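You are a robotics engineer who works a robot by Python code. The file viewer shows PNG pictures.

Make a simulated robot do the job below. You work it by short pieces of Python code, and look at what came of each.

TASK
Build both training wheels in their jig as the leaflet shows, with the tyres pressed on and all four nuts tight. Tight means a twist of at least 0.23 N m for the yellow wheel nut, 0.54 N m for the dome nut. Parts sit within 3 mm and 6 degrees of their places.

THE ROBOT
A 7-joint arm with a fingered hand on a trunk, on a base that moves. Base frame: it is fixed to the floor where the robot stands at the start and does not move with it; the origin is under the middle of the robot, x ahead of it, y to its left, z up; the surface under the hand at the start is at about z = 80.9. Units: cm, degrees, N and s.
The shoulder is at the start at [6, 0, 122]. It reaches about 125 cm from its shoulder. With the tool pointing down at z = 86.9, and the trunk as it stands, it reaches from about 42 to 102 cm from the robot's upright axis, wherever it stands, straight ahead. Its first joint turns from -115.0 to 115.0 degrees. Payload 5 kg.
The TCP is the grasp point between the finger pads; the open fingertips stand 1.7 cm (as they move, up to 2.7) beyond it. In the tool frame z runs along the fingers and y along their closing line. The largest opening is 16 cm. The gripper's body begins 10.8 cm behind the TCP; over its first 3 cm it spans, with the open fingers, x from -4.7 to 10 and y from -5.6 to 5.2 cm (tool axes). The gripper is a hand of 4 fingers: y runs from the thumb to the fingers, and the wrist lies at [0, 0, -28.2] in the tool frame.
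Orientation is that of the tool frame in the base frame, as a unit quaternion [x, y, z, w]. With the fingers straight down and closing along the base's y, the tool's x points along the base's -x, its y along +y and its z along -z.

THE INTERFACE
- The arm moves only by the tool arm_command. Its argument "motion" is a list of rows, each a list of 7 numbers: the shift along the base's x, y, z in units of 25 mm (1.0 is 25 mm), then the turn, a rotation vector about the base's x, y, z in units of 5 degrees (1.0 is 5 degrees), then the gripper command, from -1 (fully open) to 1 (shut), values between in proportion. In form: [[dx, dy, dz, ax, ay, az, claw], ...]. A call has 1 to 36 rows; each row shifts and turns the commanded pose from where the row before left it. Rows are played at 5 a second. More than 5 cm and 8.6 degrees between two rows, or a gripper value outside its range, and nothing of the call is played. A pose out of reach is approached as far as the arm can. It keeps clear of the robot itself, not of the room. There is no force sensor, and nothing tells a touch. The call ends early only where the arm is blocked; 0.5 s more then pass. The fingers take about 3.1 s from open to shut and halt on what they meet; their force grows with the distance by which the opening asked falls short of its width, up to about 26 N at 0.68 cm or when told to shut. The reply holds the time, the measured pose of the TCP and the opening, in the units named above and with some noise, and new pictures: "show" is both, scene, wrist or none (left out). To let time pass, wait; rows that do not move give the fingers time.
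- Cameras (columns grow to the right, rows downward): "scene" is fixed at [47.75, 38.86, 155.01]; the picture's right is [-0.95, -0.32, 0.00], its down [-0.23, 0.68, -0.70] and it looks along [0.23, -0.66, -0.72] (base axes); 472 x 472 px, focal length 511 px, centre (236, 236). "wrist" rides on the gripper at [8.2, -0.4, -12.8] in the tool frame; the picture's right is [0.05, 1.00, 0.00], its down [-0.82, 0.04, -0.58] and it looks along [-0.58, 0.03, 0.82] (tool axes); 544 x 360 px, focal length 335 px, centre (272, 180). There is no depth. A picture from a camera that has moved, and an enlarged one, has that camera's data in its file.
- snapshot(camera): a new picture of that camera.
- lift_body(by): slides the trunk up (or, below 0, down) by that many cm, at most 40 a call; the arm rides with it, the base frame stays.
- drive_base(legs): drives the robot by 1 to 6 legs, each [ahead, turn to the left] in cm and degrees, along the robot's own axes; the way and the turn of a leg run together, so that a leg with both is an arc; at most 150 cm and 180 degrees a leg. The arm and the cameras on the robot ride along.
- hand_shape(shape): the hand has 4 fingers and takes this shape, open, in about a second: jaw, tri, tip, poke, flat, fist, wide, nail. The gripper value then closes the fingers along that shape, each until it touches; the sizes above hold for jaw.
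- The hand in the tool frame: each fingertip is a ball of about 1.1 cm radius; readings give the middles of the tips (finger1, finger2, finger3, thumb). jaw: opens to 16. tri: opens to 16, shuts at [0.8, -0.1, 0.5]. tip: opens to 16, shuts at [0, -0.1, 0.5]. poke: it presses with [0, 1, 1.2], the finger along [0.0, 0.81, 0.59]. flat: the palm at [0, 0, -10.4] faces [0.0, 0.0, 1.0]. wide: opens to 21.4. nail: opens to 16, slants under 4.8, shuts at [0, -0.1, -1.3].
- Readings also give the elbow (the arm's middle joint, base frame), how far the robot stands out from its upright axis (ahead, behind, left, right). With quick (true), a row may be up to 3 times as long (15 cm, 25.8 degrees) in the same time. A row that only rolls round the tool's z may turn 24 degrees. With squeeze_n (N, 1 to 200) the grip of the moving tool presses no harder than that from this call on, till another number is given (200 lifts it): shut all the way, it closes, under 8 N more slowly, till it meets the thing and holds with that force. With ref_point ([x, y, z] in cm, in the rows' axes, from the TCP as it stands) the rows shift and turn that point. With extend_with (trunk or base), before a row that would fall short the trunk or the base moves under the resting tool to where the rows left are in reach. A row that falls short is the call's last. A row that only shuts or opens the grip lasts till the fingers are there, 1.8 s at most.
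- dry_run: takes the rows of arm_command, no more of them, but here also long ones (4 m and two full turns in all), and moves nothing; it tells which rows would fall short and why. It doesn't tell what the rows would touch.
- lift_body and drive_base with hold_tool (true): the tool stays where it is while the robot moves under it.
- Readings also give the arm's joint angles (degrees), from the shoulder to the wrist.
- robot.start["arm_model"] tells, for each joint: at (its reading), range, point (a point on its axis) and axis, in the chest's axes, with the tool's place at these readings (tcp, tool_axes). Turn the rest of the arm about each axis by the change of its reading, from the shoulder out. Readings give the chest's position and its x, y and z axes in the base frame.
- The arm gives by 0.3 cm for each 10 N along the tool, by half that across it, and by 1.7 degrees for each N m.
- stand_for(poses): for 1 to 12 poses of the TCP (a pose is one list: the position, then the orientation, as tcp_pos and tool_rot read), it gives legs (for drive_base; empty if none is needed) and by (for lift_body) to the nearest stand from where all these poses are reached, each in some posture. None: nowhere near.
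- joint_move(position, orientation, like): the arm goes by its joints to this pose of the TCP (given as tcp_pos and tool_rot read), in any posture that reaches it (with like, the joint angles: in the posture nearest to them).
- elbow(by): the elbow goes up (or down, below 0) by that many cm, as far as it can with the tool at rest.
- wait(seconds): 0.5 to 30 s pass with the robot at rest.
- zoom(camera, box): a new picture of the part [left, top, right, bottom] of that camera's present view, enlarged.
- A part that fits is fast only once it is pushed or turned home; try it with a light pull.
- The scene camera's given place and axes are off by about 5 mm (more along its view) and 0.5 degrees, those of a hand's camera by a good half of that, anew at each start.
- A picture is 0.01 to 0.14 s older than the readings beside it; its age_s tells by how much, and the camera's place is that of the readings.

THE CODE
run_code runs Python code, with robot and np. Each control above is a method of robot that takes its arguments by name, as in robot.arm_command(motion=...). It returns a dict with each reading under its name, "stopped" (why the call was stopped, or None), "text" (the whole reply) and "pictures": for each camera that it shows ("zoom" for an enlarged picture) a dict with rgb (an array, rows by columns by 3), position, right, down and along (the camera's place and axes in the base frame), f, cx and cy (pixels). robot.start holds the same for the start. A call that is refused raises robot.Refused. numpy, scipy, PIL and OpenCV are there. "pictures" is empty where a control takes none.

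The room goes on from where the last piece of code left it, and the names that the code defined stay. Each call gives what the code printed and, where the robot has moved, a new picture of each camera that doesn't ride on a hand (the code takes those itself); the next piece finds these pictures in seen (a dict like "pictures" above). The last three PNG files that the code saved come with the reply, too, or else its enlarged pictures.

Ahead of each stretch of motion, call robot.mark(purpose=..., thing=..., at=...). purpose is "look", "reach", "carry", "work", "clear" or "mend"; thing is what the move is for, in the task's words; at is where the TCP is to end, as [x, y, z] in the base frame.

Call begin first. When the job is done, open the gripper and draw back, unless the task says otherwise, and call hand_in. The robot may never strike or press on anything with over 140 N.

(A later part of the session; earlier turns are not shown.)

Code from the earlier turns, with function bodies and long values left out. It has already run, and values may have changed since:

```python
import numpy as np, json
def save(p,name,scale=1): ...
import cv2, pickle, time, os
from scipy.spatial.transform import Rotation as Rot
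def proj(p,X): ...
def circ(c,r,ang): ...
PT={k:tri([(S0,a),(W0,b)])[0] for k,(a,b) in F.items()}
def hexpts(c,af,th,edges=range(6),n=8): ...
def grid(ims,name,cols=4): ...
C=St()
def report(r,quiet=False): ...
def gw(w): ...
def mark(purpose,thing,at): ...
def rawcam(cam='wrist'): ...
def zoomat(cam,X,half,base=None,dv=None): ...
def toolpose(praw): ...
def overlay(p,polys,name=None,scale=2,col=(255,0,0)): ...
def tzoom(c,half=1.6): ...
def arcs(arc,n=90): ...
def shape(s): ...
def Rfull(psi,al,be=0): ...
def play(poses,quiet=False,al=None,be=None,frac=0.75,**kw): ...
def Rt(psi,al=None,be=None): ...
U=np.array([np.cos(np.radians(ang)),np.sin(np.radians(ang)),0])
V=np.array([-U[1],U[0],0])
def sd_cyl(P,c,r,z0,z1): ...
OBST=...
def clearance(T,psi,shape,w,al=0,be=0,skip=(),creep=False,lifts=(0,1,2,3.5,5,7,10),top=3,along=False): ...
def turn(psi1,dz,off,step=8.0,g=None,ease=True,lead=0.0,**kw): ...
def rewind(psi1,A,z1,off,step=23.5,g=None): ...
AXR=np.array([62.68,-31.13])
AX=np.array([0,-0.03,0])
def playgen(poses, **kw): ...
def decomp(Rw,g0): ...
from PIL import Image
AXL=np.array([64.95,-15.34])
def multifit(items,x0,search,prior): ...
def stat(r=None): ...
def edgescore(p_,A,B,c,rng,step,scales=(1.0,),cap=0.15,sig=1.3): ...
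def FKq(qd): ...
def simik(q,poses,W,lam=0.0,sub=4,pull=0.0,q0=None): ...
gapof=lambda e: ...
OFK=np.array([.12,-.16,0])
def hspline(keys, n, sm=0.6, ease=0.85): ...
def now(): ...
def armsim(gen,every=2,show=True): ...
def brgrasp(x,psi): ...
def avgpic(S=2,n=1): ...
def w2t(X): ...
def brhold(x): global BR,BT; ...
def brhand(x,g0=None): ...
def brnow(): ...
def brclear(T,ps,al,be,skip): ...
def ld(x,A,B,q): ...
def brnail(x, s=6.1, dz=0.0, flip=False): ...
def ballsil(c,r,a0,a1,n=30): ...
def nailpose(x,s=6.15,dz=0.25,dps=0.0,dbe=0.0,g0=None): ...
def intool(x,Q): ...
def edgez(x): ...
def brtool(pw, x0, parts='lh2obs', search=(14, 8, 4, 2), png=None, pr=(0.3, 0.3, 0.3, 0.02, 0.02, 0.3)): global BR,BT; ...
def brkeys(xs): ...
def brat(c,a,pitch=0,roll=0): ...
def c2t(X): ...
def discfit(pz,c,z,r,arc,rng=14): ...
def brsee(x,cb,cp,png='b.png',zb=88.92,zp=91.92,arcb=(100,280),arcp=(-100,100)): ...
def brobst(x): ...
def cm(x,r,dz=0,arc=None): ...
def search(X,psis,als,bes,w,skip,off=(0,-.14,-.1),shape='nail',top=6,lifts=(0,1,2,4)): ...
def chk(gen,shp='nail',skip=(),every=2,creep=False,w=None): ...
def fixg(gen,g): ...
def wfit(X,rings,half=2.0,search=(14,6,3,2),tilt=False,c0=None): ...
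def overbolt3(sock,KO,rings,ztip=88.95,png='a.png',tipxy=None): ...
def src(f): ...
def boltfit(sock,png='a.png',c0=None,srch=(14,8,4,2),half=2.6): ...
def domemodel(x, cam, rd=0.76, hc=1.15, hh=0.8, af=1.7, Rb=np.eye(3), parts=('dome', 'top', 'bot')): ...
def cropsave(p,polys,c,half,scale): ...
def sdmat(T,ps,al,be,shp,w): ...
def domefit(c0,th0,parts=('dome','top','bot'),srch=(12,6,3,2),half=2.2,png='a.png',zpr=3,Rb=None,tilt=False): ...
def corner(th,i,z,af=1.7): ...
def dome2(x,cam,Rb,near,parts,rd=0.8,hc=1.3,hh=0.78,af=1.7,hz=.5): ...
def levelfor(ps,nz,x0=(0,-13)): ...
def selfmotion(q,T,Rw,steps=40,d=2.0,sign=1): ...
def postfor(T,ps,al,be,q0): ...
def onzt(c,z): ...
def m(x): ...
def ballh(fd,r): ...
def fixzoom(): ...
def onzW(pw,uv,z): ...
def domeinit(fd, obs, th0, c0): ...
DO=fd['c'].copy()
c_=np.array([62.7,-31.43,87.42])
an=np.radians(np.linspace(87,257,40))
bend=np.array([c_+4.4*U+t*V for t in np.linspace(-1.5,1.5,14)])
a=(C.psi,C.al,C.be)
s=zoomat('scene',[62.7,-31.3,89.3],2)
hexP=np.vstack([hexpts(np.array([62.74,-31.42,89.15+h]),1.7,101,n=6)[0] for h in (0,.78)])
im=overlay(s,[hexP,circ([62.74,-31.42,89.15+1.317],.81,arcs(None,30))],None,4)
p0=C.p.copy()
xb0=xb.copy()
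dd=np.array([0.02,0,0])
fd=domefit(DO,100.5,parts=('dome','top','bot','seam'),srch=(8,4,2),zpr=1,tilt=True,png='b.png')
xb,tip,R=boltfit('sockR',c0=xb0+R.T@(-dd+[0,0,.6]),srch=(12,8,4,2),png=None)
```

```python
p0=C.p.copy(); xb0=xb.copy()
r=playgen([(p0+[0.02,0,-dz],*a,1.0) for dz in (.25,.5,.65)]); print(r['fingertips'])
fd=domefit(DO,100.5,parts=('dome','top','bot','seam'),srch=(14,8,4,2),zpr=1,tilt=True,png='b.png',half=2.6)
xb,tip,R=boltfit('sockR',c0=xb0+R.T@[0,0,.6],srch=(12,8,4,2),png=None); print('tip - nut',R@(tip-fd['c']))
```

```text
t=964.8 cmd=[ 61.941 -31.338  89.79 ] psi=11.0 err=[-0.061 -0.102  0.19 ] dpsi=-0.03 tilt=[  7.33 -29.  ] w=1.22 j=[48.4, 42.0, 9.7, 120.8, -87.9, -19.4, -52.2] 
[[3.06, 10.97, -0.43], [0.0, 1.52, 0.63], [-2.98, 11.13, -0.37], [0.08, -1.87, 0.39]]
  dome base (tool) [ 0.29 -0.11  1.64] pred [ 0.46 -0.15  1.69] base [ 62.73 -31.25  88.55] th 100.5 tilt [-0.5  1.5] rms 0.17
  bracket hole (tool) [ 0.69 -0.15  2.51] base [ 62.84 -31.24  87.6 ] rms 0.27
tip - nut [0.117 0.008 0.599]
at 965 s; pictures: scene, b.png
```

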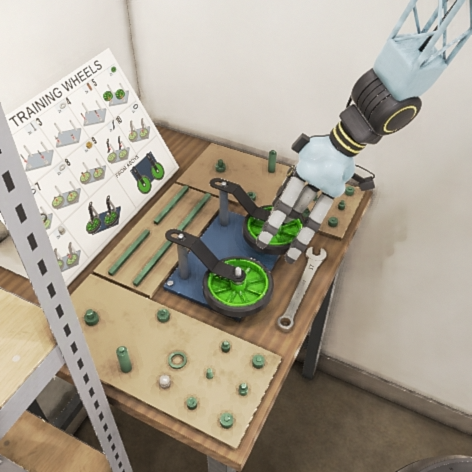

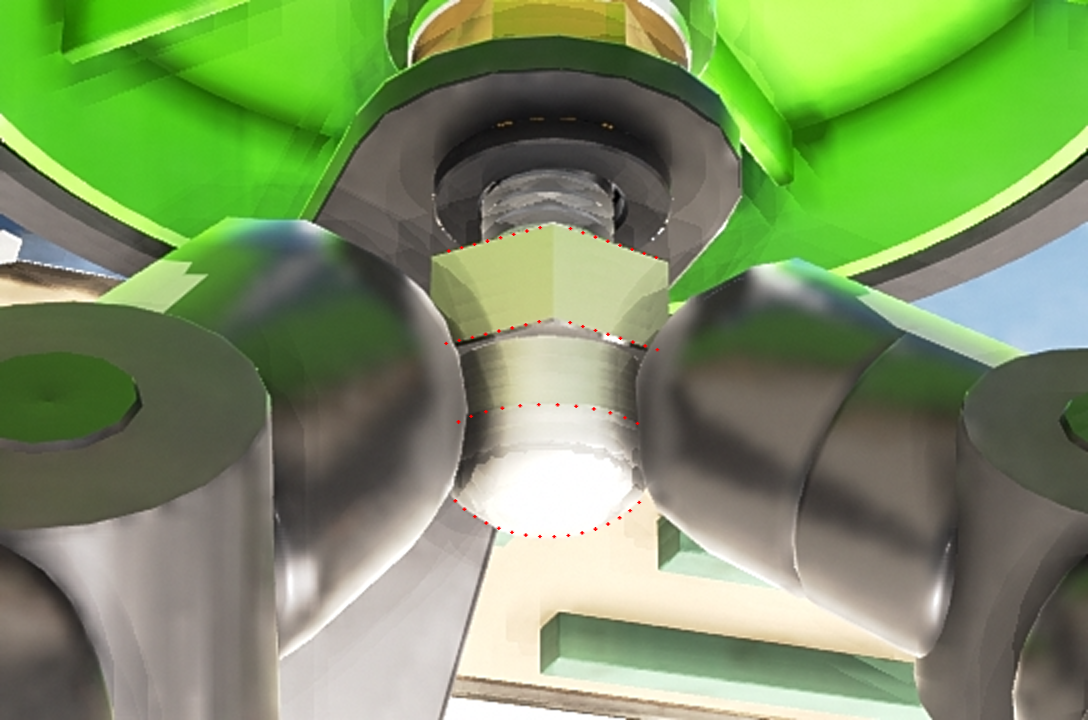

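```python
print(AX,AXR,AXL)
ax=Rt(C.psi)[:,2]; g=gw(2.6); p0=C.p.copy(); a=(C.psi,C.al,C.be)
up1=fixg(hspline([(p0,*a,g),(p0-ax*2.5,*a,g),(p0-ax*3.5+[0,0,3.2],C.psi,0,-24,g)],6),g); res=armsim(up1); q1=res[-1][0]
AXR2=np.array([62.6,-31.24]); ps0=11; Th=np.r_[AXR2,94.0]-Rt(ps0,0,0)@AX
for q0 in ([50,30,20,105,-10,40,-120],[40,30,5,105,0,40,-130]):
    qq,e=postfor(Th,ps0,0,0,q0); print(qq.round(0),gapof(e))
    for t in np.linspace(0,1,9)[1:]:
        q=q1+(qq-q1)*t; p,Rw,e=FKq(q); v=decomp(Rot.from_matrix(Rw),[10,0,-20]); c=clearance(p-OFK,v[0],'jaw',16,v[1],v[2],lifts=(0,),top=2); print('   ',(p-OFK).round(1),np.round(v),gapof(e),c)
    sim=simik(qq,[(np.r_[AXR2,89.4]+OFK,Rt(ps0,0,0))]+[(np.r_[AXR2,89.4]+OFK,Rt(ps0-d,0,0)) for d in range(20,361,20)],[1]*7,sub=4)
    for q,e in sim[::3]: print('  turn',q.round(0),e.round(0),gapof(e))
```

```text
[ 0.   -0.03  0.  ] [ 62.68 -31.13] [ 64.95 -15.34]
  max step 1.5 cm 2.9 deg | min gap 26.6 min elbow z 157 end j [  37.   33.   -2.  121. -115.  -21.  -20.] min|j6| 20
[  41.   41.   16.  106.  -17.   36. -116.] 31.2
    [ 63.4 -35.   96.5] [ 11.   8. -26.] 34.3 [(5.3, 'wheelR', 'outer'), (5.95, 'bkR', 'outer')]
    [ 65.3 -37.8  96.8] [ 10.  14. -25.] 33.8 [(2.84, 'wheelR', 'outer'), (4.43, 'bkR', 'outer')]
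    [ 66.  -39.9  96.8] [  9.  18. -22.] 33.4 [(2.22, 'wheelR', 'outer'), (3.48, 'bkR', 'outer')]
    [ 65.7 -41.   96.4] [  8.  20. -18.] 33.0 [(1.89, 'wheelR', 'outer'), (2.74, 'bkR', 'outer')]
    [ 64.9 -40.7  95.6] [  7.  19. -13.] 32.5 [(1.57, 'wheelR', 'outer'), (2.72, 'bkR', 'outer')]
    [ 63.8 -39.   94.8] [ 8. 15. -7.] 32.1 [(1.63, 'wheelR', 'mid'), (3.19, 'bkR', 'outer')]
    [ 62.9 -35.7  94.1] [ 9.  9. -3.] 31.7 [(3.57, 'wheelR', 'mid'), (4.32, 'bkR', 'mid')]
    [ 62.6 -31.2  94. ] [11. -0. -0.] 31.2 [(5.87, 'wheelL', 'outer'), (6.64, 'bkL', 'outer')]
  turn [  40.   45.   14.  106.  -19.   32. -115.] [ 36. -24. 155.] 30.5
  turn [ 29.  44.  -0. 106.   0.  30. -70.] [ 39. -18. 155.] 36.3
  turn [ 18.  45. -15. 106.  20.  32. -26.] [ 42. -13. 155.] 42.1
  turn [  7.  48. -29. 106.  37.  36.  20.] [ 45.  -7. 153.] 48.0
  turn [ -2.  53. -41. 106.  51.  42.  70.] [ 48.  -2. 150.] 53.8
  turn [ -8.  58. -52. 106.  62.  50. 123.] [ 50.   3. 146.] 58.8
  turn [-13.  64. -60. 106.  69.  57. 179.] [ 52.   7. 142.] 62.5
[  32.   40.    4.  106.   -4.   34. -126.] 35.6
    [ 63.4 -35.4  96.6] [ 11.   8. -26.] 34.7 [(5.09, 'wheelR', 'outer'), (5.84, 'bkR', 'outer')]
    [ 65.1 -38.6  97.1] [ 10.  15. -25.] 34.8 [(2.89, 'wheelR', 'outer'), (4.56, 'bkR', 'outer')]
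    [ 65.5 -41.   97.2] [  9.  20. -21.] 34.9 [(2.56, 'wheelR', 'outer'), (3.7, 'bkR', 'outer')]
    [ 64.9 -42.1  96.8] [  8.  22. -16.] 35.0 [(2.72, 'wheelR', 'outer'), (3.17, 'bkR', 'outer')]
    [ 63.9 -41.8  96. ] [  7.  21. -11.] 35.1 [(2.39, 'wheelR', 'mid'), (3.3, 'bkR', 'outer')]
    [ 62.9 -39.7  95.1] [ 7. 16. -5.] 35.3 [(1.77, 'wheelR', 'mid'), (3.45, 'bkR', 'mid')]
    [ 62.3 -36.1  94.3] [ 9.  9. -1.] 35.4 [(3.5, 'wheelR', 'mid'), (4.25, 'bkR', 'mid')]
    [ 62.6 -31.2  94. ] [11. -0. -0.] 35.6 [(5.87, 'wheelL', 'outer'), (6.64, 'bkL', 'outer')]
  turn [  32.   44.    4.  106.   -5.   31. -126.] [ 38. -20. 155.] 34.7
  turn [ 21.  44. -11. 106.  15.  31. -82.] [ 41. -14. 155.] 40.5
  turn [ 10.  47. -25. 106.  33.  35. -36.] [ 44.  -9. 153.] 46.5
  turn [  1.  51. -38. 106.  48.  41.  12.] [ 47.  -3. 151.] 52.3
  turn [ -7.  57. -50. 106.  59.  48.  65.] [ 50.   2. 147.] 57.6
  turn [-12.  63. -58. 106.  68.  55. 120.] [ 51.   6. 143.] 61.6
  turn [-15.  68. -64. 106.  73.  61. 178.] [ 52.   8. 139.] 64.4
at 965 s; pictures: none, as the robot has not moved
```

```python
OBST['dR']=lambda P:sd_cyl(P,PT['sockR'],.98,87,90.3); OBST.pop('spjaw',None)
mark('clear','dome nut',up1[-1][0]); r=playgen([(p0,*a,g)]+up1); stat()
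pz=tzoom(c2t([62.68,-31.3,88.6])[0],2.2); save(pz,'b.png',1.5)
q1=np.array(r['joint angles']); Th=np.r_[AXR2,95.5]-Rt(ps0,0,0)@AX; qq,e=postfor(Th,ps0,0,0,[45,35,22,105,-15,38,-116]); print(qq.round(0),gapof(e)); mc=9
for t in np.linspace(0,1,11)[1:]:
    q=q1+(qq-q1)*t; p,Rw,e=FKq(q); v=decomp(Rot.from_matrix(Rw),[10,0,-20]); c=clearance(p-OFK,v[0],'tip',2.6,v[1],v[2],lifts=(0,),top=2); mc=min(mc,c[0][0]); print('   ',(p-OFK).round(1),np.round(v),gapof(e),c)
if mc>2.0:
    mark('reach','dome nut',np.r_[AXR2,89.4])
    r=robot.joint_move(position=[float(v) for v in Th],orientation=[float(v) for v in Rfull(ps0,0,0).as_quat()],like=[float(v) for v in qq])
    C.p,C.psi,C.al,C.be=Th.copy(),ps0,0.,0.; report(r); stat()
```

```text
t=968.0 cmd=[ 60.168 -31.801  95.972] psi=11.0 err=[-0.038  0.071 -0.052] dpsi=0.27 tilt=[  4.51 -22.88] w=2.55 j=[37.1, 33.4, -1.6, 121.3, -114.7, -20.8, -20.5] 
  elbow [30.88, -18.84, 161.37] wall gap 34.4 chest [0.01, 0.08, 122.09] out [62.8, 31.0, 35.0, 40.3]
[  43.   40.   18.  106.  -19.   37. -114.] 30.8
    [ 62.9 -34.2  96.3] [ 11.   6. -26.] 34.1 [(4.09, 'dR', 'mid'), (5.29, 'wheelR', 'mid')]
    [ 64.7 -36.6  96.7] [ 11.  12. -26.] 33.7 [(4.97, 'dR', 'mid'), (6.1, 'wheelR', 'mid')]
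    [ 65.7 -38.7  97. ] [ 10.  16. -24.] 33.4 [(3.8, 'dR', 'idle'), (4.76, 'wheelR', 'idle')]
    [ 66.  -40.2  97.1] [  9.  19. -21.] 33.0 [(2.48, 'dR', 'idle'), (3.58, 'wheelR', 'idle')]
    [ 65.7 -41.   96.9] [  8.  20. -18.] 32.7 [(1.96, 'dR', 'idle'), (3.11, 'wheelR', 'idle')]
    [ 65.  -40.9  96.5] [  7.  20. -14.] 32.3 [(2.16, 'dR', 'idle'), (3.24, 'wheelR', 'idle')]
    [ 64.2 -39.8  96. ] [ 7. 17. -9.] 31.9 [(3.32, 'dR', 'idle'), (4.25, 'wheelR', 'idle')]
    [ 63.4 -37.8  95.5] [ 8. 13. -5.] 31.6 [(4.23, 'dR', 'mid'), (5.28, 'wheelR', 'mid')]
    [ 62.8 -34.9  95.3] [ 9.  7. -2.] 31.2 [(3.06, 'dR', 'mid'), (4.26, 'wheelR', 'mid')]
    [ 62.6 -31.2  95.5] [11. -0. -0.] 30.8 [(3.76, 'dR', 'mid'), (4.93, 'wheelR', 'mid')]
at 968 s; pictures: scene, b.png
```

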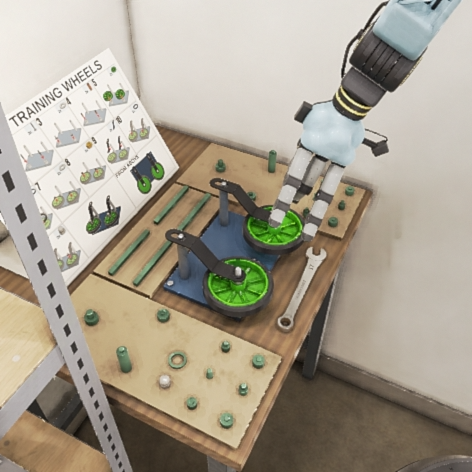

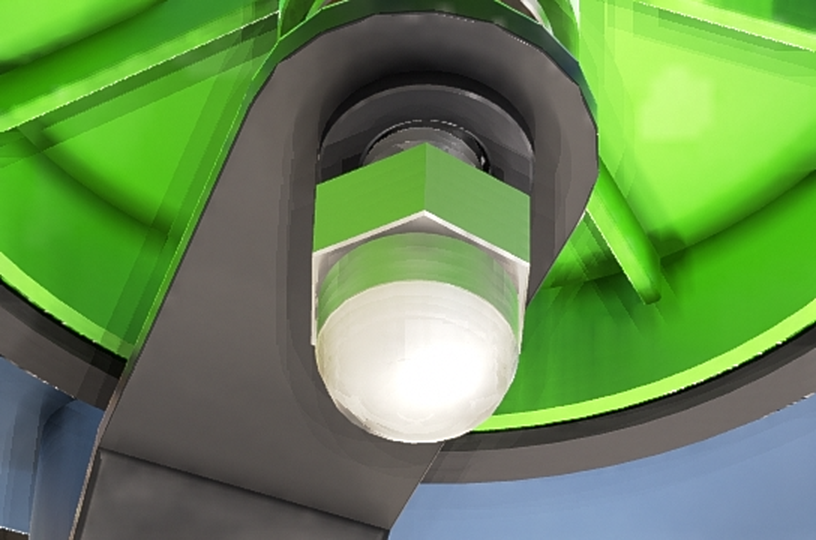

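```python
Th=np.r_[AXR2,96.7]-Rt(ps0,0,0)@AX; qq,e=postfor(Th,ps0,0,0,[45,35,22,105,-15,38,-116])
mark('reach','dome nut',np.r_[AXR2,89.4])
r=robot.joint_move(position=[float(v) for v in Th],orientation=[float(v) for v in Rfull(ps0,0,0).as_quat()],like=[float(v) for v in qq])
C.p,C.psi,C.al,C.be=Th.copy(),ps0,0.,0.; report(r); stat()
shape('jaw'); g=gw(2.7); T=Th-[0,0,5.0]
gen=hspline([now(),(T,ps0,0,0,g)],11); gen=[(p_,b,c,d,g) for p_,b,c,d,_ in gen]; r=playgen(gen); print(r['fingertips'])
fd=domefit(c2t([62.62,-31.25,88.35])[0],101,parts=('dome','top','bot','seam'),srch=(14,8,4,2),zpr=1,tilt=True,png='b.png',half=3.0)
```

```text
t=972.2 cmd=[ 62.594 -31.211  96.7  ] psi=11.0 err=[-0.044 -0.009 -0.07 ] dpsi=0.36 tilt=[-0.24  0.09] w=2.55 j=[43.9, 38.7, 19.5, 106.3, -19.8, 38.1, -113.8] 
  elbow [31.88, -22.78, 158.36] wall gap 30.7 chest [0.01, -0.12, 121.91] out [68.7, 31.0, 35.0, 39.4]
t=975.8 cmd=[ 62.594 -31.211  91.7  ] psi=11.0 err=[0.046 0.051 0.01 ] dpsi=0.14 tilt=[-0.21 -0.25] w=3.18 j=[42.5, 42.9, 17.6, 106.4, -21.7, 33.8, -112.2] 
[[3.06, 2.36, 0.56], [0.02, 2.32, 0.6], [-3.06, 2.34, 0.62], [0.03, -3.08, 0.38]]
  dome base (tool) [ 0.4  -0.14  2.29] pred [-0.02 -0.04  3.35] base [ 62.32 -31.45  89.41] th 101.4 tilt [ -0.6 -10.9] rms 0.3
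at 976 s; pictures: scene, b.png
```

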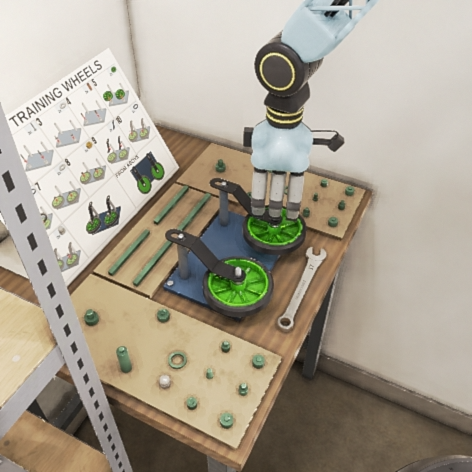

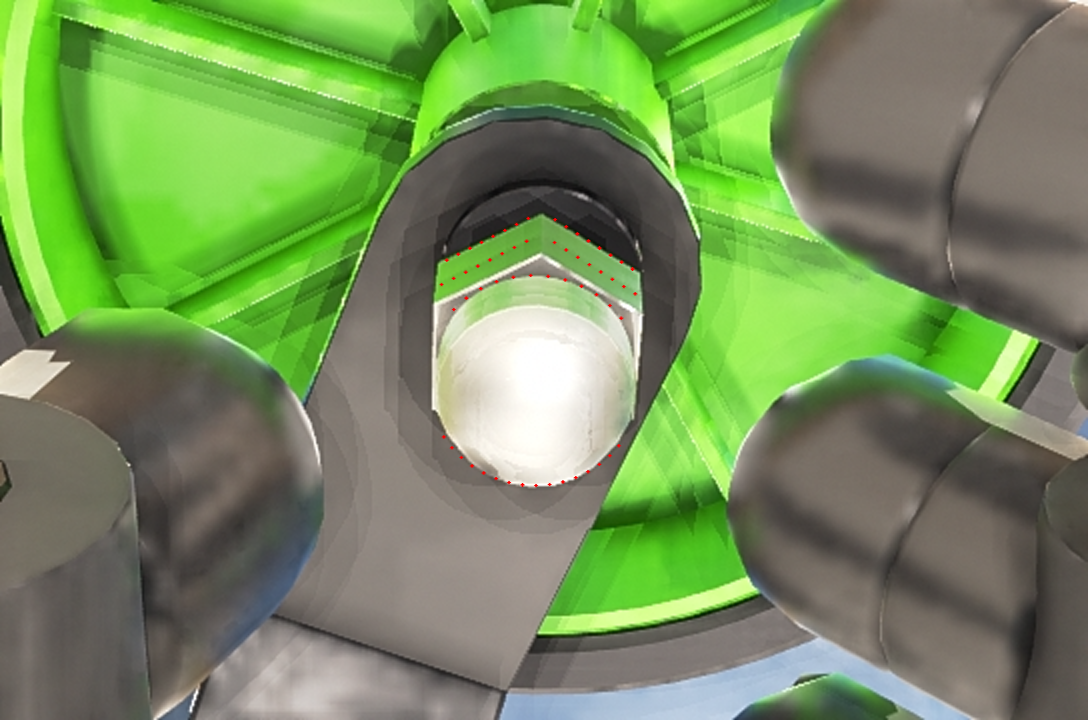

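```python
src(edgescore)
def domefit2(c0,ths,parts=('dome','top','bot','seam'),half=2.6,png='a.png',rng=26,tilt=False,zpr=3):
    base=rawcam(); tp,R=toolpose(base); c0=np.array(c0,float); pz=tzoom(c0+R.T@[0,0,.8],half); Rb0=R.T; cam=pz['position']
    cl=R@(cam-c0); az=np.degrees(np.arctan2(cl[1],cl[0])); best=None; dist=(c0-cam)@pz['along']
    for th in np.atleast_1d(ths):
        near=[i for i in range(6) if np.cos(np.radians(th+60*i-az))>0.45]
        A,B=dome2(np.r_[c0,th],cam,Rb0,near,parts); sc,d,_=edgescore(pz,A,B,proj(pz,c0)[0],rng,1,sig=1.0,cap=.6)
        if best is None or sc>best[0]: best=(sc,d,th,near)
    sc,d,th,near=best; ray=c0+(pz['right']*d[0]+pz['down']*d[1])*dist/pz['f']-cam; up=R.T@[0,0,1]; c1=cam+ray*((c0-cam)@up)/(ray@up)
    RB=lambda x:(Rot.from_rotvec(np.radians([x[4],x[5],0])).as_matrix()@Rb0 if tilt else Rb0); x0=np.r_[c1,th,0,0]
    m=lambda x:dome2(x,cam,RB(x),near,parts)
    x,rms=multifit([(pz,m)],x0,(3,2,1.5),lambda x:np.r_[(x[:3]-x0[:3])*.5,(R@(x[:3]-x0[:3]))[2]*zpr,(x[3]-x0[3])*.03,x[4:]*(.05 if tilt else 1)])
    print('  dome base (tool)',x[:3].round(2),'pred',c0.round(2),'base',(tp+R@x[:3]).round(2),'th',round(x[3],1),'rel',round((x[3]-90-C.psi+30)%60-30,1),'tilt',x[4:].round(1),'rms',round(rms,2))
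    if png: overlay(pz,[m(x)[0]],png,2)
    return dict(c=x[:3],th=x[3],x=x,R=R,tp=tp,p=pz,Rb=RB(x))
fd=domefit2(c2t([62.62,-31.25,88.35])[0],[96,101,106])
xb,tip,R=boltfit('sockR',c0=c2t([62.7,-31.3,87.42])[0],srch=(12,8,4,2),png='b.png')
```

```text
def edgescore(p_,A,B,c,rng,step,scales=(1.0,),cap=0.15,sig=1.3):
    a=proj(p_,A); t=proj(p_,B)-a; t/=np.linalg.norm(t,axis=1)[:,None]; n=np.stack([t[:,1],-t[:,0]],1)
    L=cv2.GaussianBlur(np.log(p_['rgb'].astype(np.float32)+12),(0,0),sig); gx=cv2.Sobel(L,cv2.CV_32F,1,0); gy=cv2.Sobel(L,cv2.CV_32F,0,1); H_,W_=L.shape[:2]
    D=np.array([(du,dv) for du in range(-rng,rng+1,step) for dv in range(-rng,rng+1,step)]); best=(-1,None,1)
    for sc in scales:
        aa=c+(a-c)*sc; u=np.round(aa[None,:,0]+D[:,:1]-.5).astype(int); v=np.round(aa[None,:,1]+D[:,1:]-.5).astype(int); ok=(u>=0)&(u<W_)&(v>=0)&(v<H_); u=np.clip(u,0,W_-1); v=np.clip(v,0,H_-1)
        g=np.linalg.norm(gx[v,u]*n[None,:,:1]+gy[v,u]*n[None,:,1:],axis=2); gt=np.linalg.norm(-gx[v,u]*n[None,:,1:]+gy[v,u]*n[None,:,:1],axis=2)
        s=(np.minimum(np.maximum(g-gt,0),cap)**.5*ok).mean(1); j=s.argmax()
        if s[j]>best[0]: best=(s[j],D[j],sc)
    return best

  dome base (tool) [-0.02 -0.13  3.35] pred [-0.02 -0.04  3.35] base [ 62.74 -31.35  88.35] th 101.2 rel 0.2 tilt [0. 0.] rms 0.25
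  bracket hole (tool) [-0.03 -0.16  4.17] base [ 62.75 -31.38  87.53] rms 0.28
at 976 s; pictures: a.png, b.png
```

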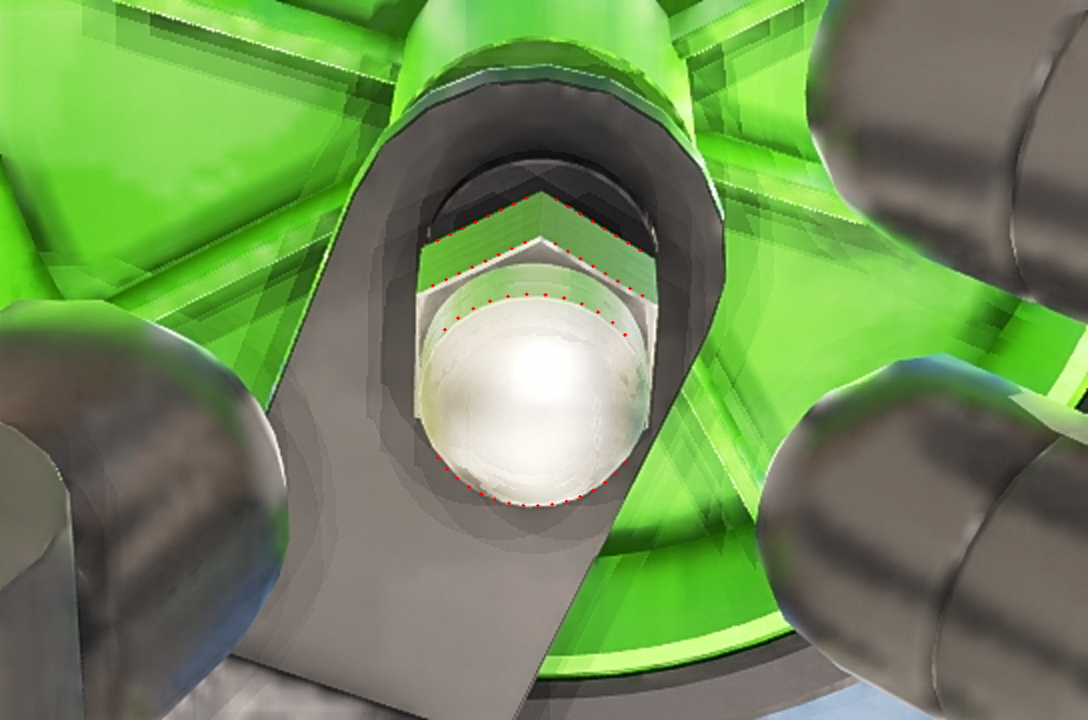

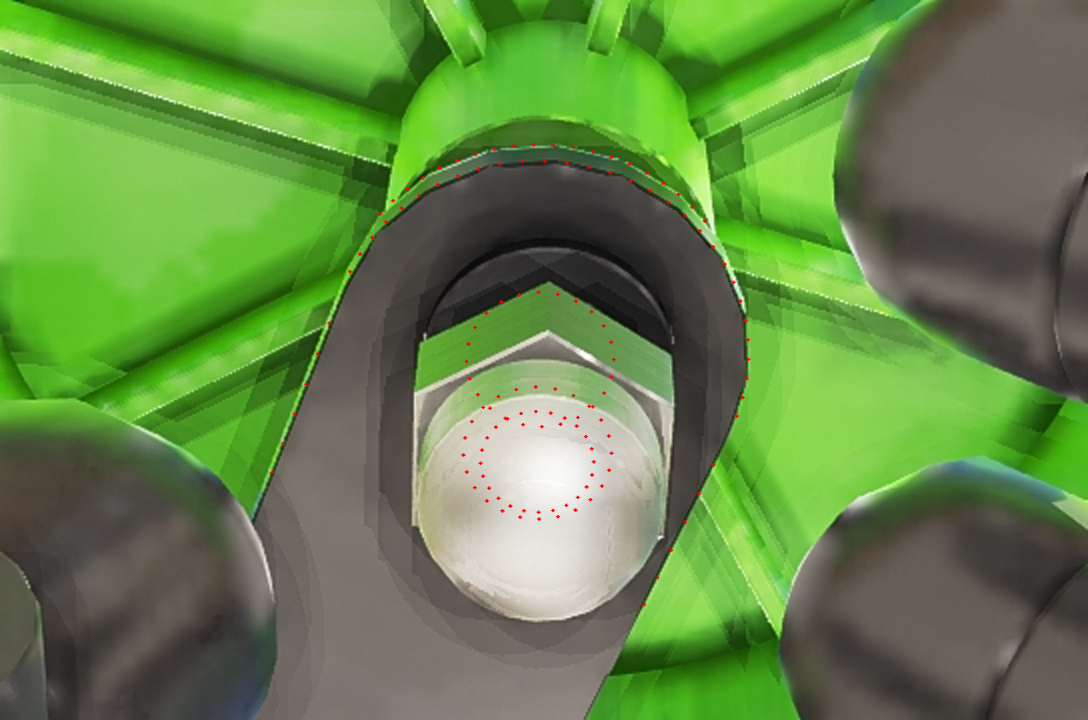

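```python
A=np.array([62.62,-31.23]); T=np.r_[A,89.75]-Rt(ps0,0,0)@AX; g=gw(2.3)
r=playgen([(C.p+(T-C.p)*t,ps0,0,0,g) for t in (.3,.7,1.)]); print(r['fingertips'])
mark('work','dome nut',T); r=play([(C.p.copy(),C.psi,1.0)],squeeze_n=6); print(r['fingertips']); IM=[tzoom([0,0,.8],2.4)['rgb']]
r=turn(ps0-336,-0.15,AX,step=21); print(r['fingertips']); stat(); IM.append(tzoom([0,0,.8],2.4)['rgb'])
Image.fromarray(cv2.resize(np.hstack(IM),None,fx=1.5,fy=1.5)).save('a.png')
```

```text
t=977.1 cmd=[ 62.614 -31.201  89.75 ] psi=11.0 err=[ 0.076 -0.079 -0.13 ] dpsi=0.14 tilt=[-0.21 -0.25] w=2.33 j=[41.9, 44.7, 16.8, 106.1, -22.5, 32.2, -111.6] 
[[2.99, 2.19, 0.59], [0.03, 2.15, 0.6], [-3.08, 2.13, 0.57], [0.04, -2.42, 0.42]]
t=978.2 cmd=[ 62.614 -31.201  89.75 ] psi=11.0 err=[ 0.076 -0.059 -0.12 ] dpsi=0.14 tilt=[-0.21 -0.25] w=1.03 j=[41.9, 44.7, 16.8, 106.1, -22.5, 32.2, -111.6] 
[[2.94, 0.79, 0.64], [0.05, 1.7, 0.64], [-3.02, 0.89, 0.75], [0.04, -2.16, 0.42]]
t=982.1 cmd=[ 62.603 -31.205  89.6  ] psi=-325.0 err=[ 0.077 -0.035 -0.03 ] dpsi=-0.34 tilt=[-0.03  0.11] w=0.72 j=[-10.7, 61.0, -55.9, 105.9, 65.3, 52.8, 157.7] 
[[2.96, 0.61, 0.63], [-0.03, 1.69, 0.72], [-2.9, 0.61, 0.5], [-0.08, -1.87, 0.39]]
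  elbow [50.6, 4.93, 144.07] wall gap 60.8 chest [0.01, -0.07, 121.95] out [68.4, 31.0, 35.0, 38.6]
at 982 s; pictures: scene, a.png
```

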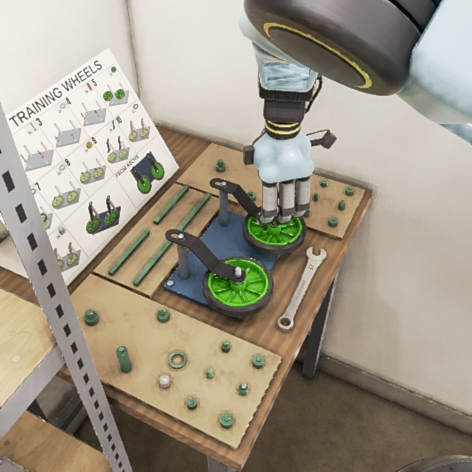

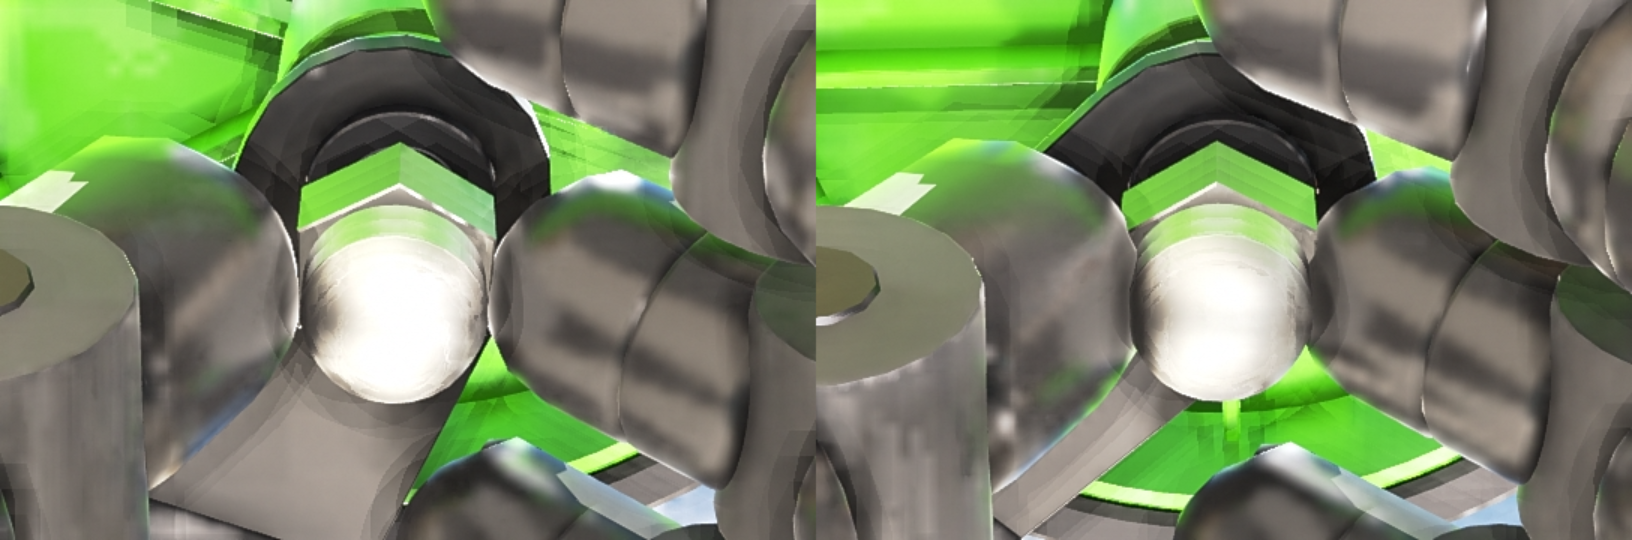

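```python
def dstroke(A,hi,lo,z,n=6,parts=None,wopen=2.35):
    r=play([(C.p.copy(),C.psi,gw(wopen))],quiet=True); rewind(hi,A,z,AX)
    r=play([(C.p.copy(),C.psi,1.0)],squeeze_n=n,quiet=True); im0=tzoom([0,0,.8],2.0)['rgb']
    r=turn(lo,0,AX,step=21); print('  tips',r['fingertips'][1],r['fingertips'][3]); return [im0,tzoom([0,0,.8],2.0)['rgb']]
IM=[]
for k in range(2): IM+=dstroke(A,35,-325,89.58)
grid(IM,'a.png',2)
```

```text
t=987.6 cmd=[ 62.603 -31.205  89.58 ] psi=35.0 err=[-0.093 -0.005 -0.11 ] dpsi=0.28 tilt=[-0.07 -0.14] w=2.29 j=[45.2, 45.6, 21.2, 106.2, -28.1, 33.2, -131.1] 
t=993.0 cmd=[ 62.603 -31.205  89.58 ] psi=-325.0 err=[ 0.047 -0.065 -0.2  ] dpsi=-0.20 tilt=[-0.  0.] w=0.69 j=[-10.6, 61.0, -55.8, 105.9, 65.4, 52.7, 157.5] 
  tips [0.02, 1.67, 0.79] [-0.06, -1.73, 0.43]
t=998.5 cmd=[ 62.603 -31.205  89.58 ] psi=35.0 err=[ 0.077 -0.075 -0.2  ] dpsi=0.02 tilt=[-0.25  0.04] w=2.34 j=[44.7, 45.6, 20.8, 105.9, -27.8, 33.5, -131.1] 
t=1003.9 cmd=[ 62.603 -31.205  89.58 ] psi=-325.0 err=[ 0.007 -0.075 -0.2  ] dpsi=-0.20 tilt=[-0.08 -0.14] w=0.91 j=[-10.9, 61.4, -56.4, 106.0, 66.2, 53.2, 156.9] 
  tips [-0.03, 1.84, 0.74] [-0.03, -1.78, 0.31]
at 1004 s; pictures: scene, a.png
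```

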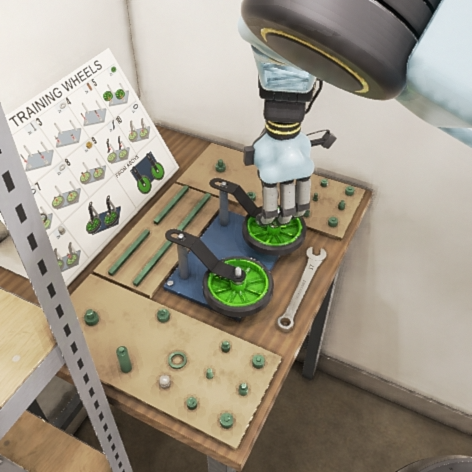

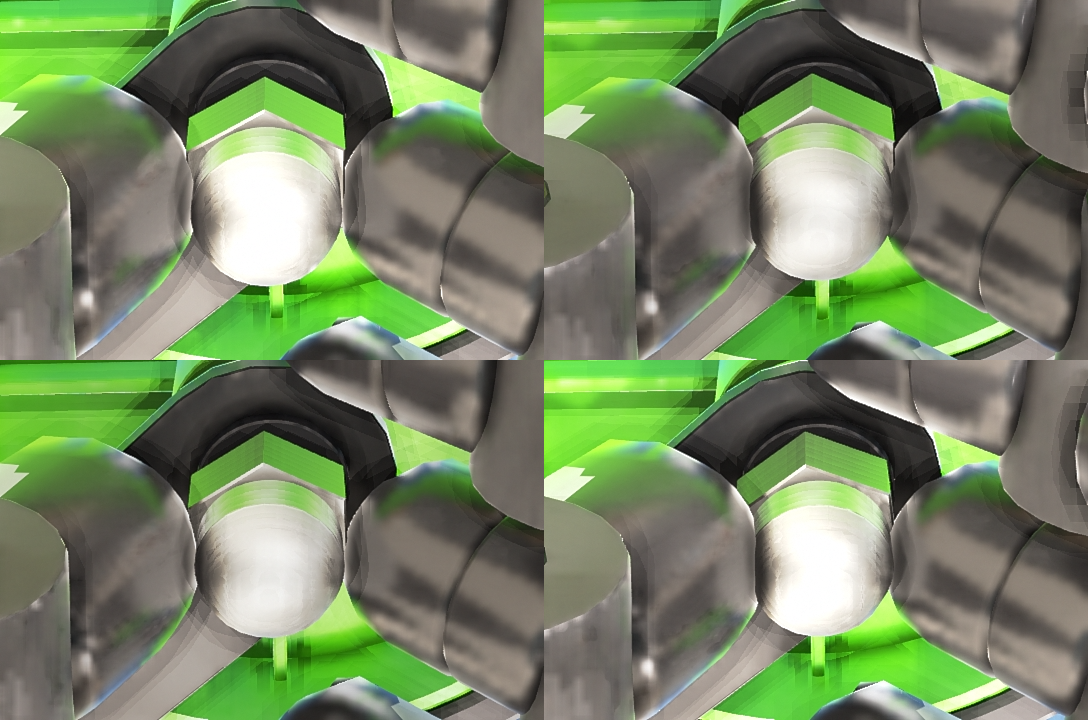

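```python
def gapfit(sock,A,zn,ths,png='b.png'):
    fd=domefit2(c2t(np.r_[A,zn])[0],ths,half=2.2,png=None,zpr=.5,rng=16); pz,R=fd['p'],fd['R']; up=R.T@[0,0,1]; cl=R@(pz['position']-fd['c']); az=np.arctan2(cl[1],cl[0])
    an=az+np.radians(np.r_[np.linspace(-50,-14,8),np.linspace(14,50,8)]); best=[]
    pts=lambda g_:(circ([0,0,-g_],.89,an)@R+fd['c'],circ([0,0,-g_],.89,an+.01)@R+fd['c'])
    gs=np.arange(-.1,.8,.01); sc=[edgescore(pz,*pts(g_),proj(pz,fd['c'])[0],0,1,sig=1.0,cap=2)[0] for g_ in gs]; gb=gs[int(np.argmax(sc))]
    print('  gap',round(gb,2)); overlay(pz,[pts(gb)[0],dome2(fd['x'],pz['position'],fd['Rb'],range(6),('top',))[0]],png,2); return fd,gb
IM=dstroke(A,35,-325,89.63); grid(IM,'a.png',2)
fd,gb=gapfit('sockR',A,87.75,C.psi+90+np.arange(-30,30,5))
```

```text
t=1009.4 cmd=[ 62.603 -31.205  89.63 ] psi=35.0 err=[ 0.037  0.035 -0.02 ] dpsi=0.06 tilt=[-0.25  0.04] w=2.39 j=[44.4, 45.4, 20.3, 106.1, -27.2, 33.2, -131.7] 
t=1014.9 cmd=[ 62.603 -31.205  89.63 ] psi=-325.0 err=[ 0.057 -0.015 -0.04 ] dpsi=0.02 tilt=[-0.11 -0.03] w=0.7 j=[-11.2, 61.7, -57.0, 106.0, 66.5, 53.6, 156.7] 
  tips [0.0, 1.82, 0.61] [-0.06, -1.69, 0.38]
  dome base (tool) [0.04 0.1  1.8 ] pred [ 0.   -0.03  1.88] base [ 62.73 -31.12  87.77] th -216.0 rel 19.0 tilt [0. 0.] rms 0.24
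  gap 0.18
at 1015 s; pictures: scene, a.png, b.png
```

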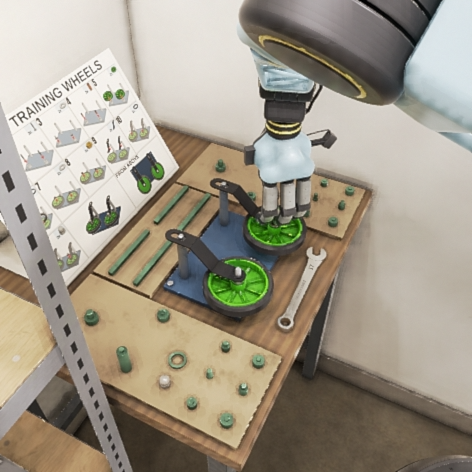

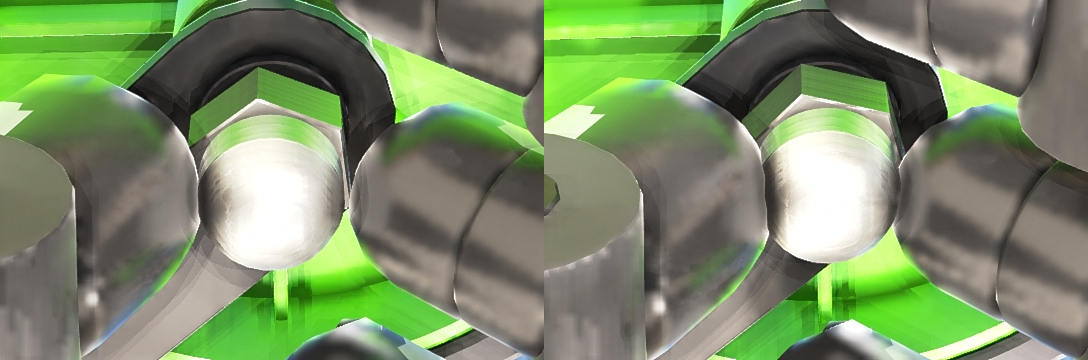

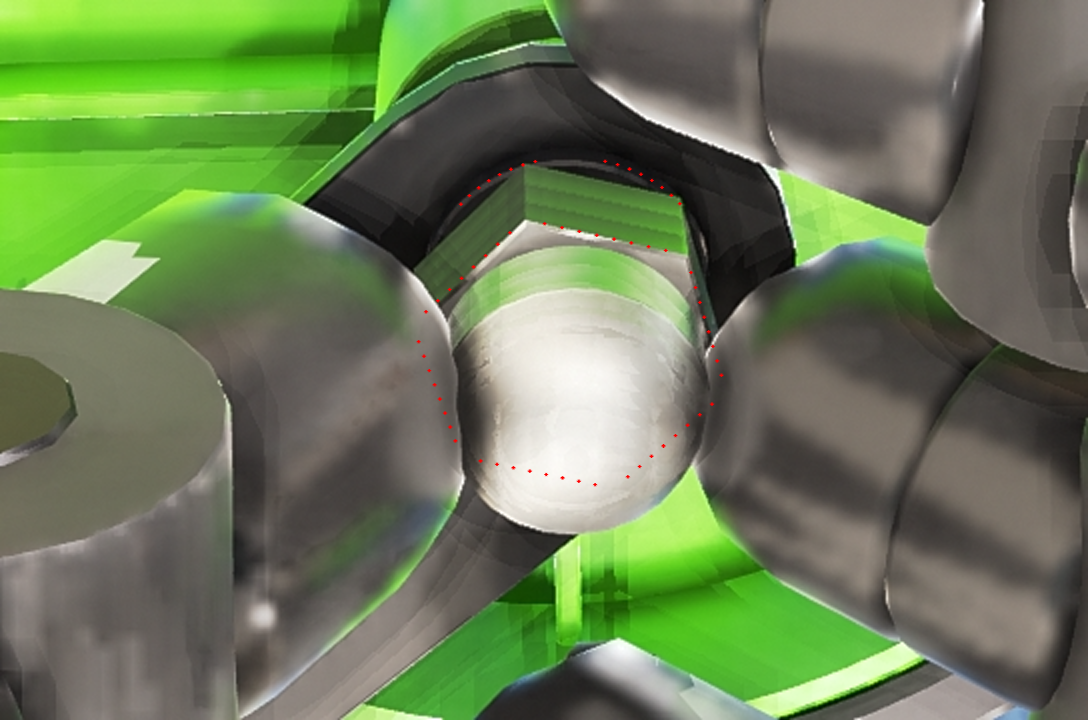

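```python
def nutnow(A,zn=87.68,png=None):
    import io,contextlib
    with contextlib.redirect_stdout(io.StringIO()): fd=domefit2(c2t(np.r_[A,zn])[0],C.psi+90+np.arange(-30,30,4),half=2.2,png=png,zpr=.5,rng=16)
    print('   psi',round(C.psi,1),'nut flats',round(fd['th']%60,1),'rel',round((fd['th']-90-C.psi+30)%60-30,1),'tool',fd['c'].round(2)); return fd
r=play([(C.p.copy(),C.psi,gw(2.35))],quiet=True); f0=nutnow(A); hi=35+((f0['th']-90-35+45)%60-45); print(hi)
rewind(hi,A,89.58,AX); r=play([(C.p.copy(),C.psi,1.0)],squeeze_n=9,quiet=True); IM=[nutnow(A)['p']['rgb']]
r=turn(hi-170,0,AX,step=21); f1=nutnow(A); IM.append(f1['p']['rgb']); grid(IM,'a.png',2)
```

```text
psi -325.0 nut flats 24.0 rel 19.0 tool [ 0.04 -0.04  1.77]
-6.004879137825355
t=1020.0 cmd=[ 62.623 -31.2    89.58 ] psi=-6.0 err=[0.057 0.04  0.05 ] dpsi=0.50 tilt=[-0.22  0.13] w=2.38 j=[37.0, 44.0, 10.5, 105.9, -14.4, 31.5, -101.4] 
   psi -6.0 nut flats 24.2 rel 0.2 tool [-0.04 -0.12  1.85]
t=1023.6 cmd=[ 62.622 -31.26   89.58 ] psi=-176.0 err=[-0.232 -0.02  -0.07 ] dpsi=-0.21 tilt=[ 0.24 -0.22] w=0.64 j=[6.0, 48.0, -30.6, 106.2, 39.5, 37.0, 25.3] 
   psi -176.0 nut flats 50.4 rel 16.4 tool [ 0.22 -0.04  1.75]
at 1024 s; pictures: scene, a.png
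```

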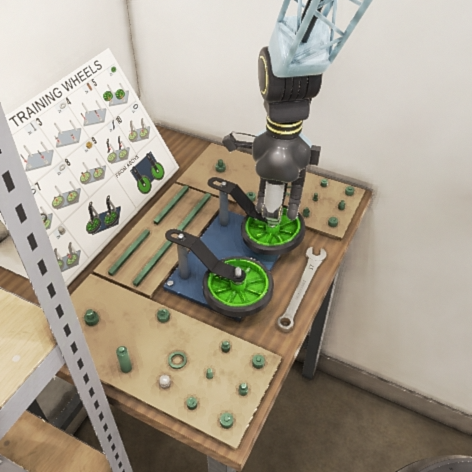

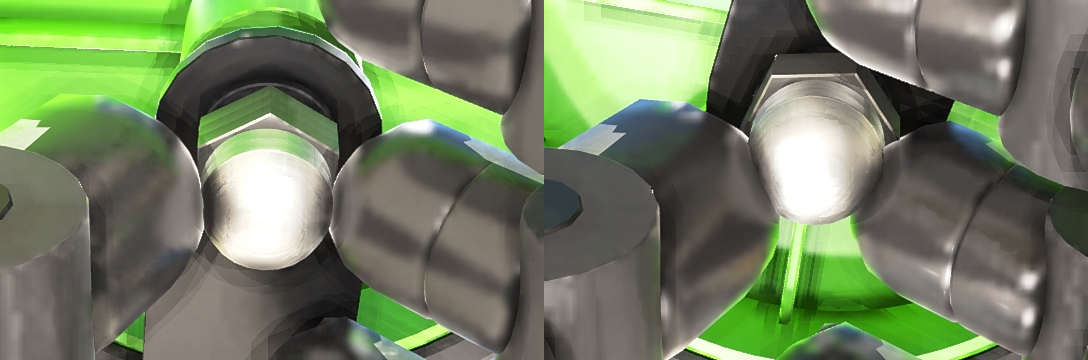

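```python
r=play([(C.p.copy(),C.psi,gw(2.5))]); f1=nutnow(A,png='a.png')
s=zoomat('scene',[62.7,-31.3,88.3],2); save(s,'b.png',2.2)
```

```text
t=1025.2 cmd=[ 62.622 -31.26   89.58 ] psi=-176.0 err=[ 0.118 -0.04  -0.11 ] dpsi=0.25 tilt=[ 0.12 -0.22] w=2.59 j=[6.1, 48.1, -30.6, 106.0, 39.5, 36.9, 24.9] 
   psi -176.0 nut flats 10.1 rel -23.9 tool [-0.2   0.09  2.5 ]
at 1025 s; pictures: scene, a.png, b.png
```

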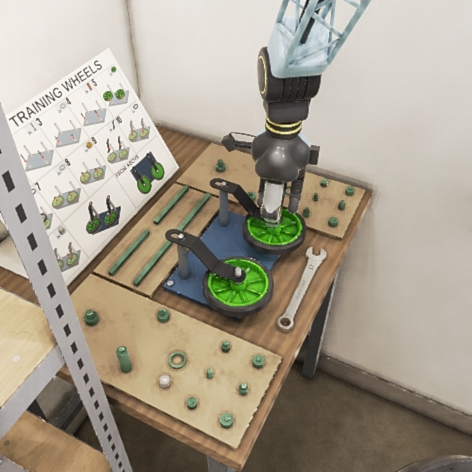

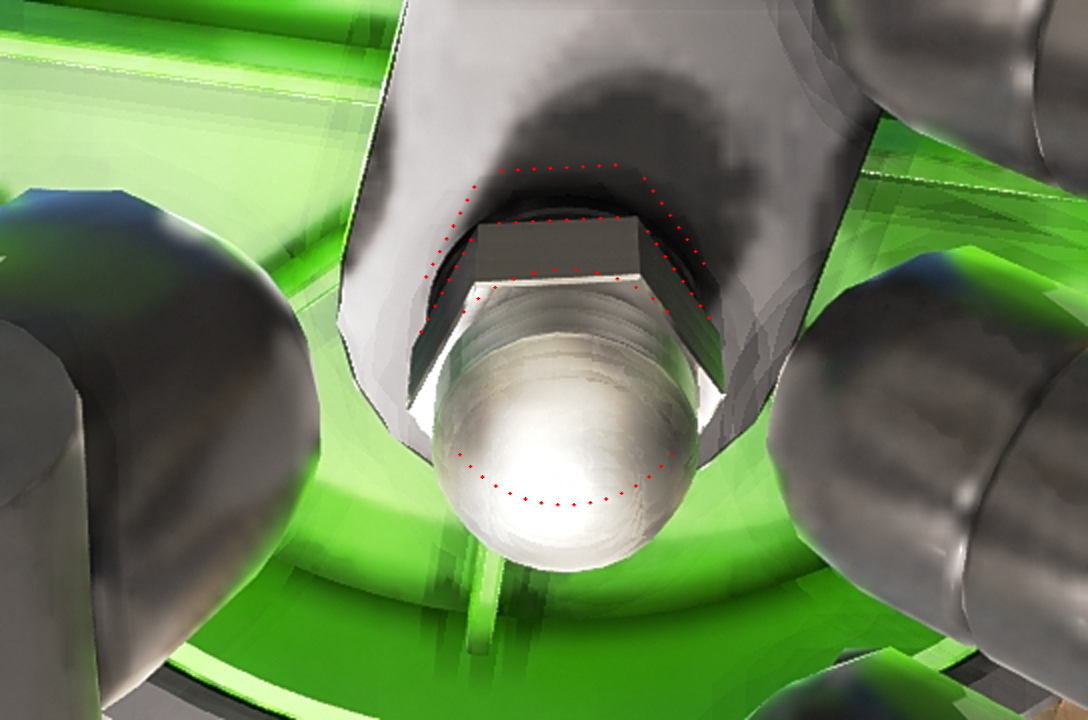

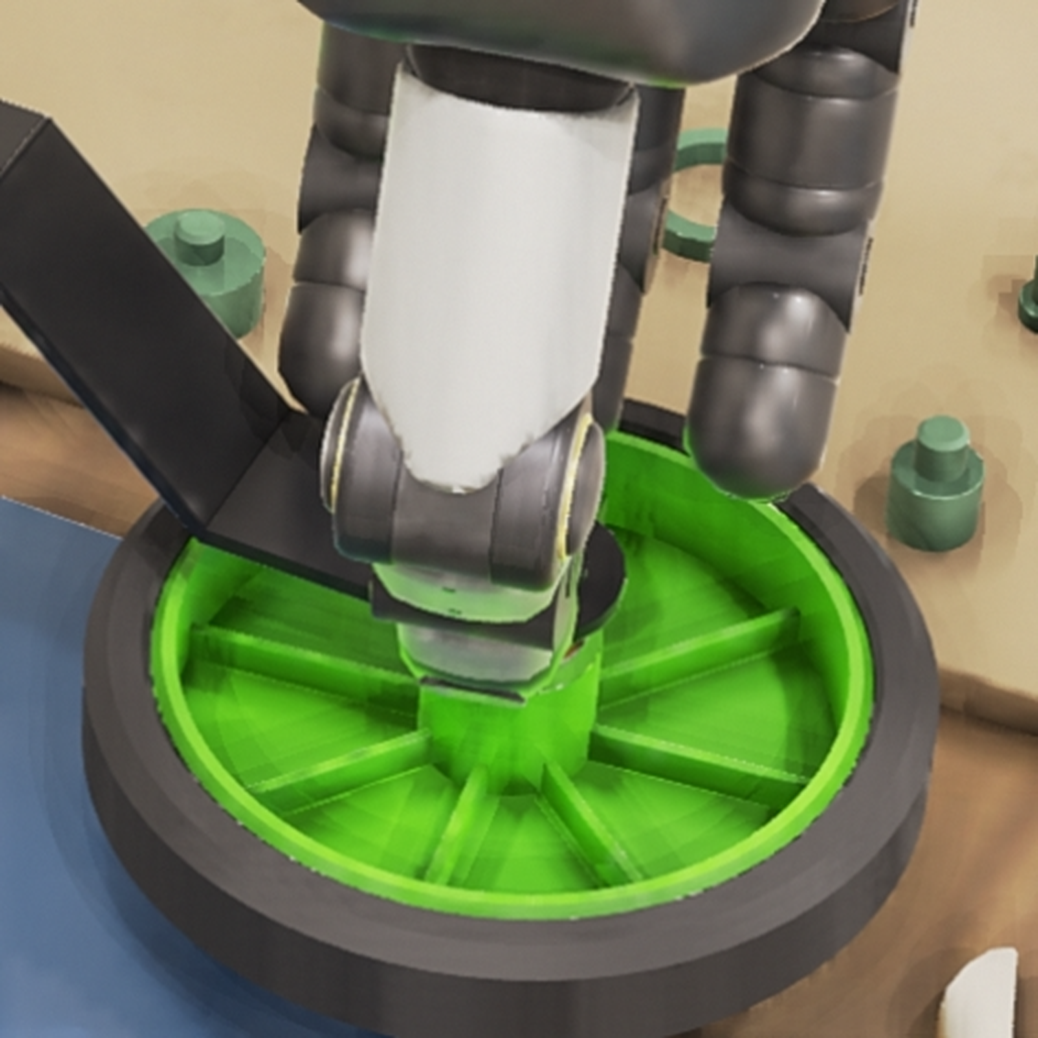

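```python
fd=domefit2(c2t(np.r_[A,87.72])[0]+[-.3,0,0],[-50,-53,-47],half=2.2,png='a.png',zpr=.5,rng=16); print(fd['th']%60)
xb,tip,R=boltfit('sockR',c0=fd['c']+[0,0,.2],srch=(10,6,3,2),png='b.png')
```

```text
dome base (tool) [-0.21  0.09  1.76] pred [-0.3  -0.03  1.86] base [ 62.54 -31.15  87.74] th -50.2 rel -24.2 tilt [0. 0.] rms 0.24
9.831122348945556
  bracket hole (tool) [-0.07  0.11  1.97] base [ 62.68 -31.16  87.53] rms 0.32
at 1025 s; pictures: a.png, b.png
```

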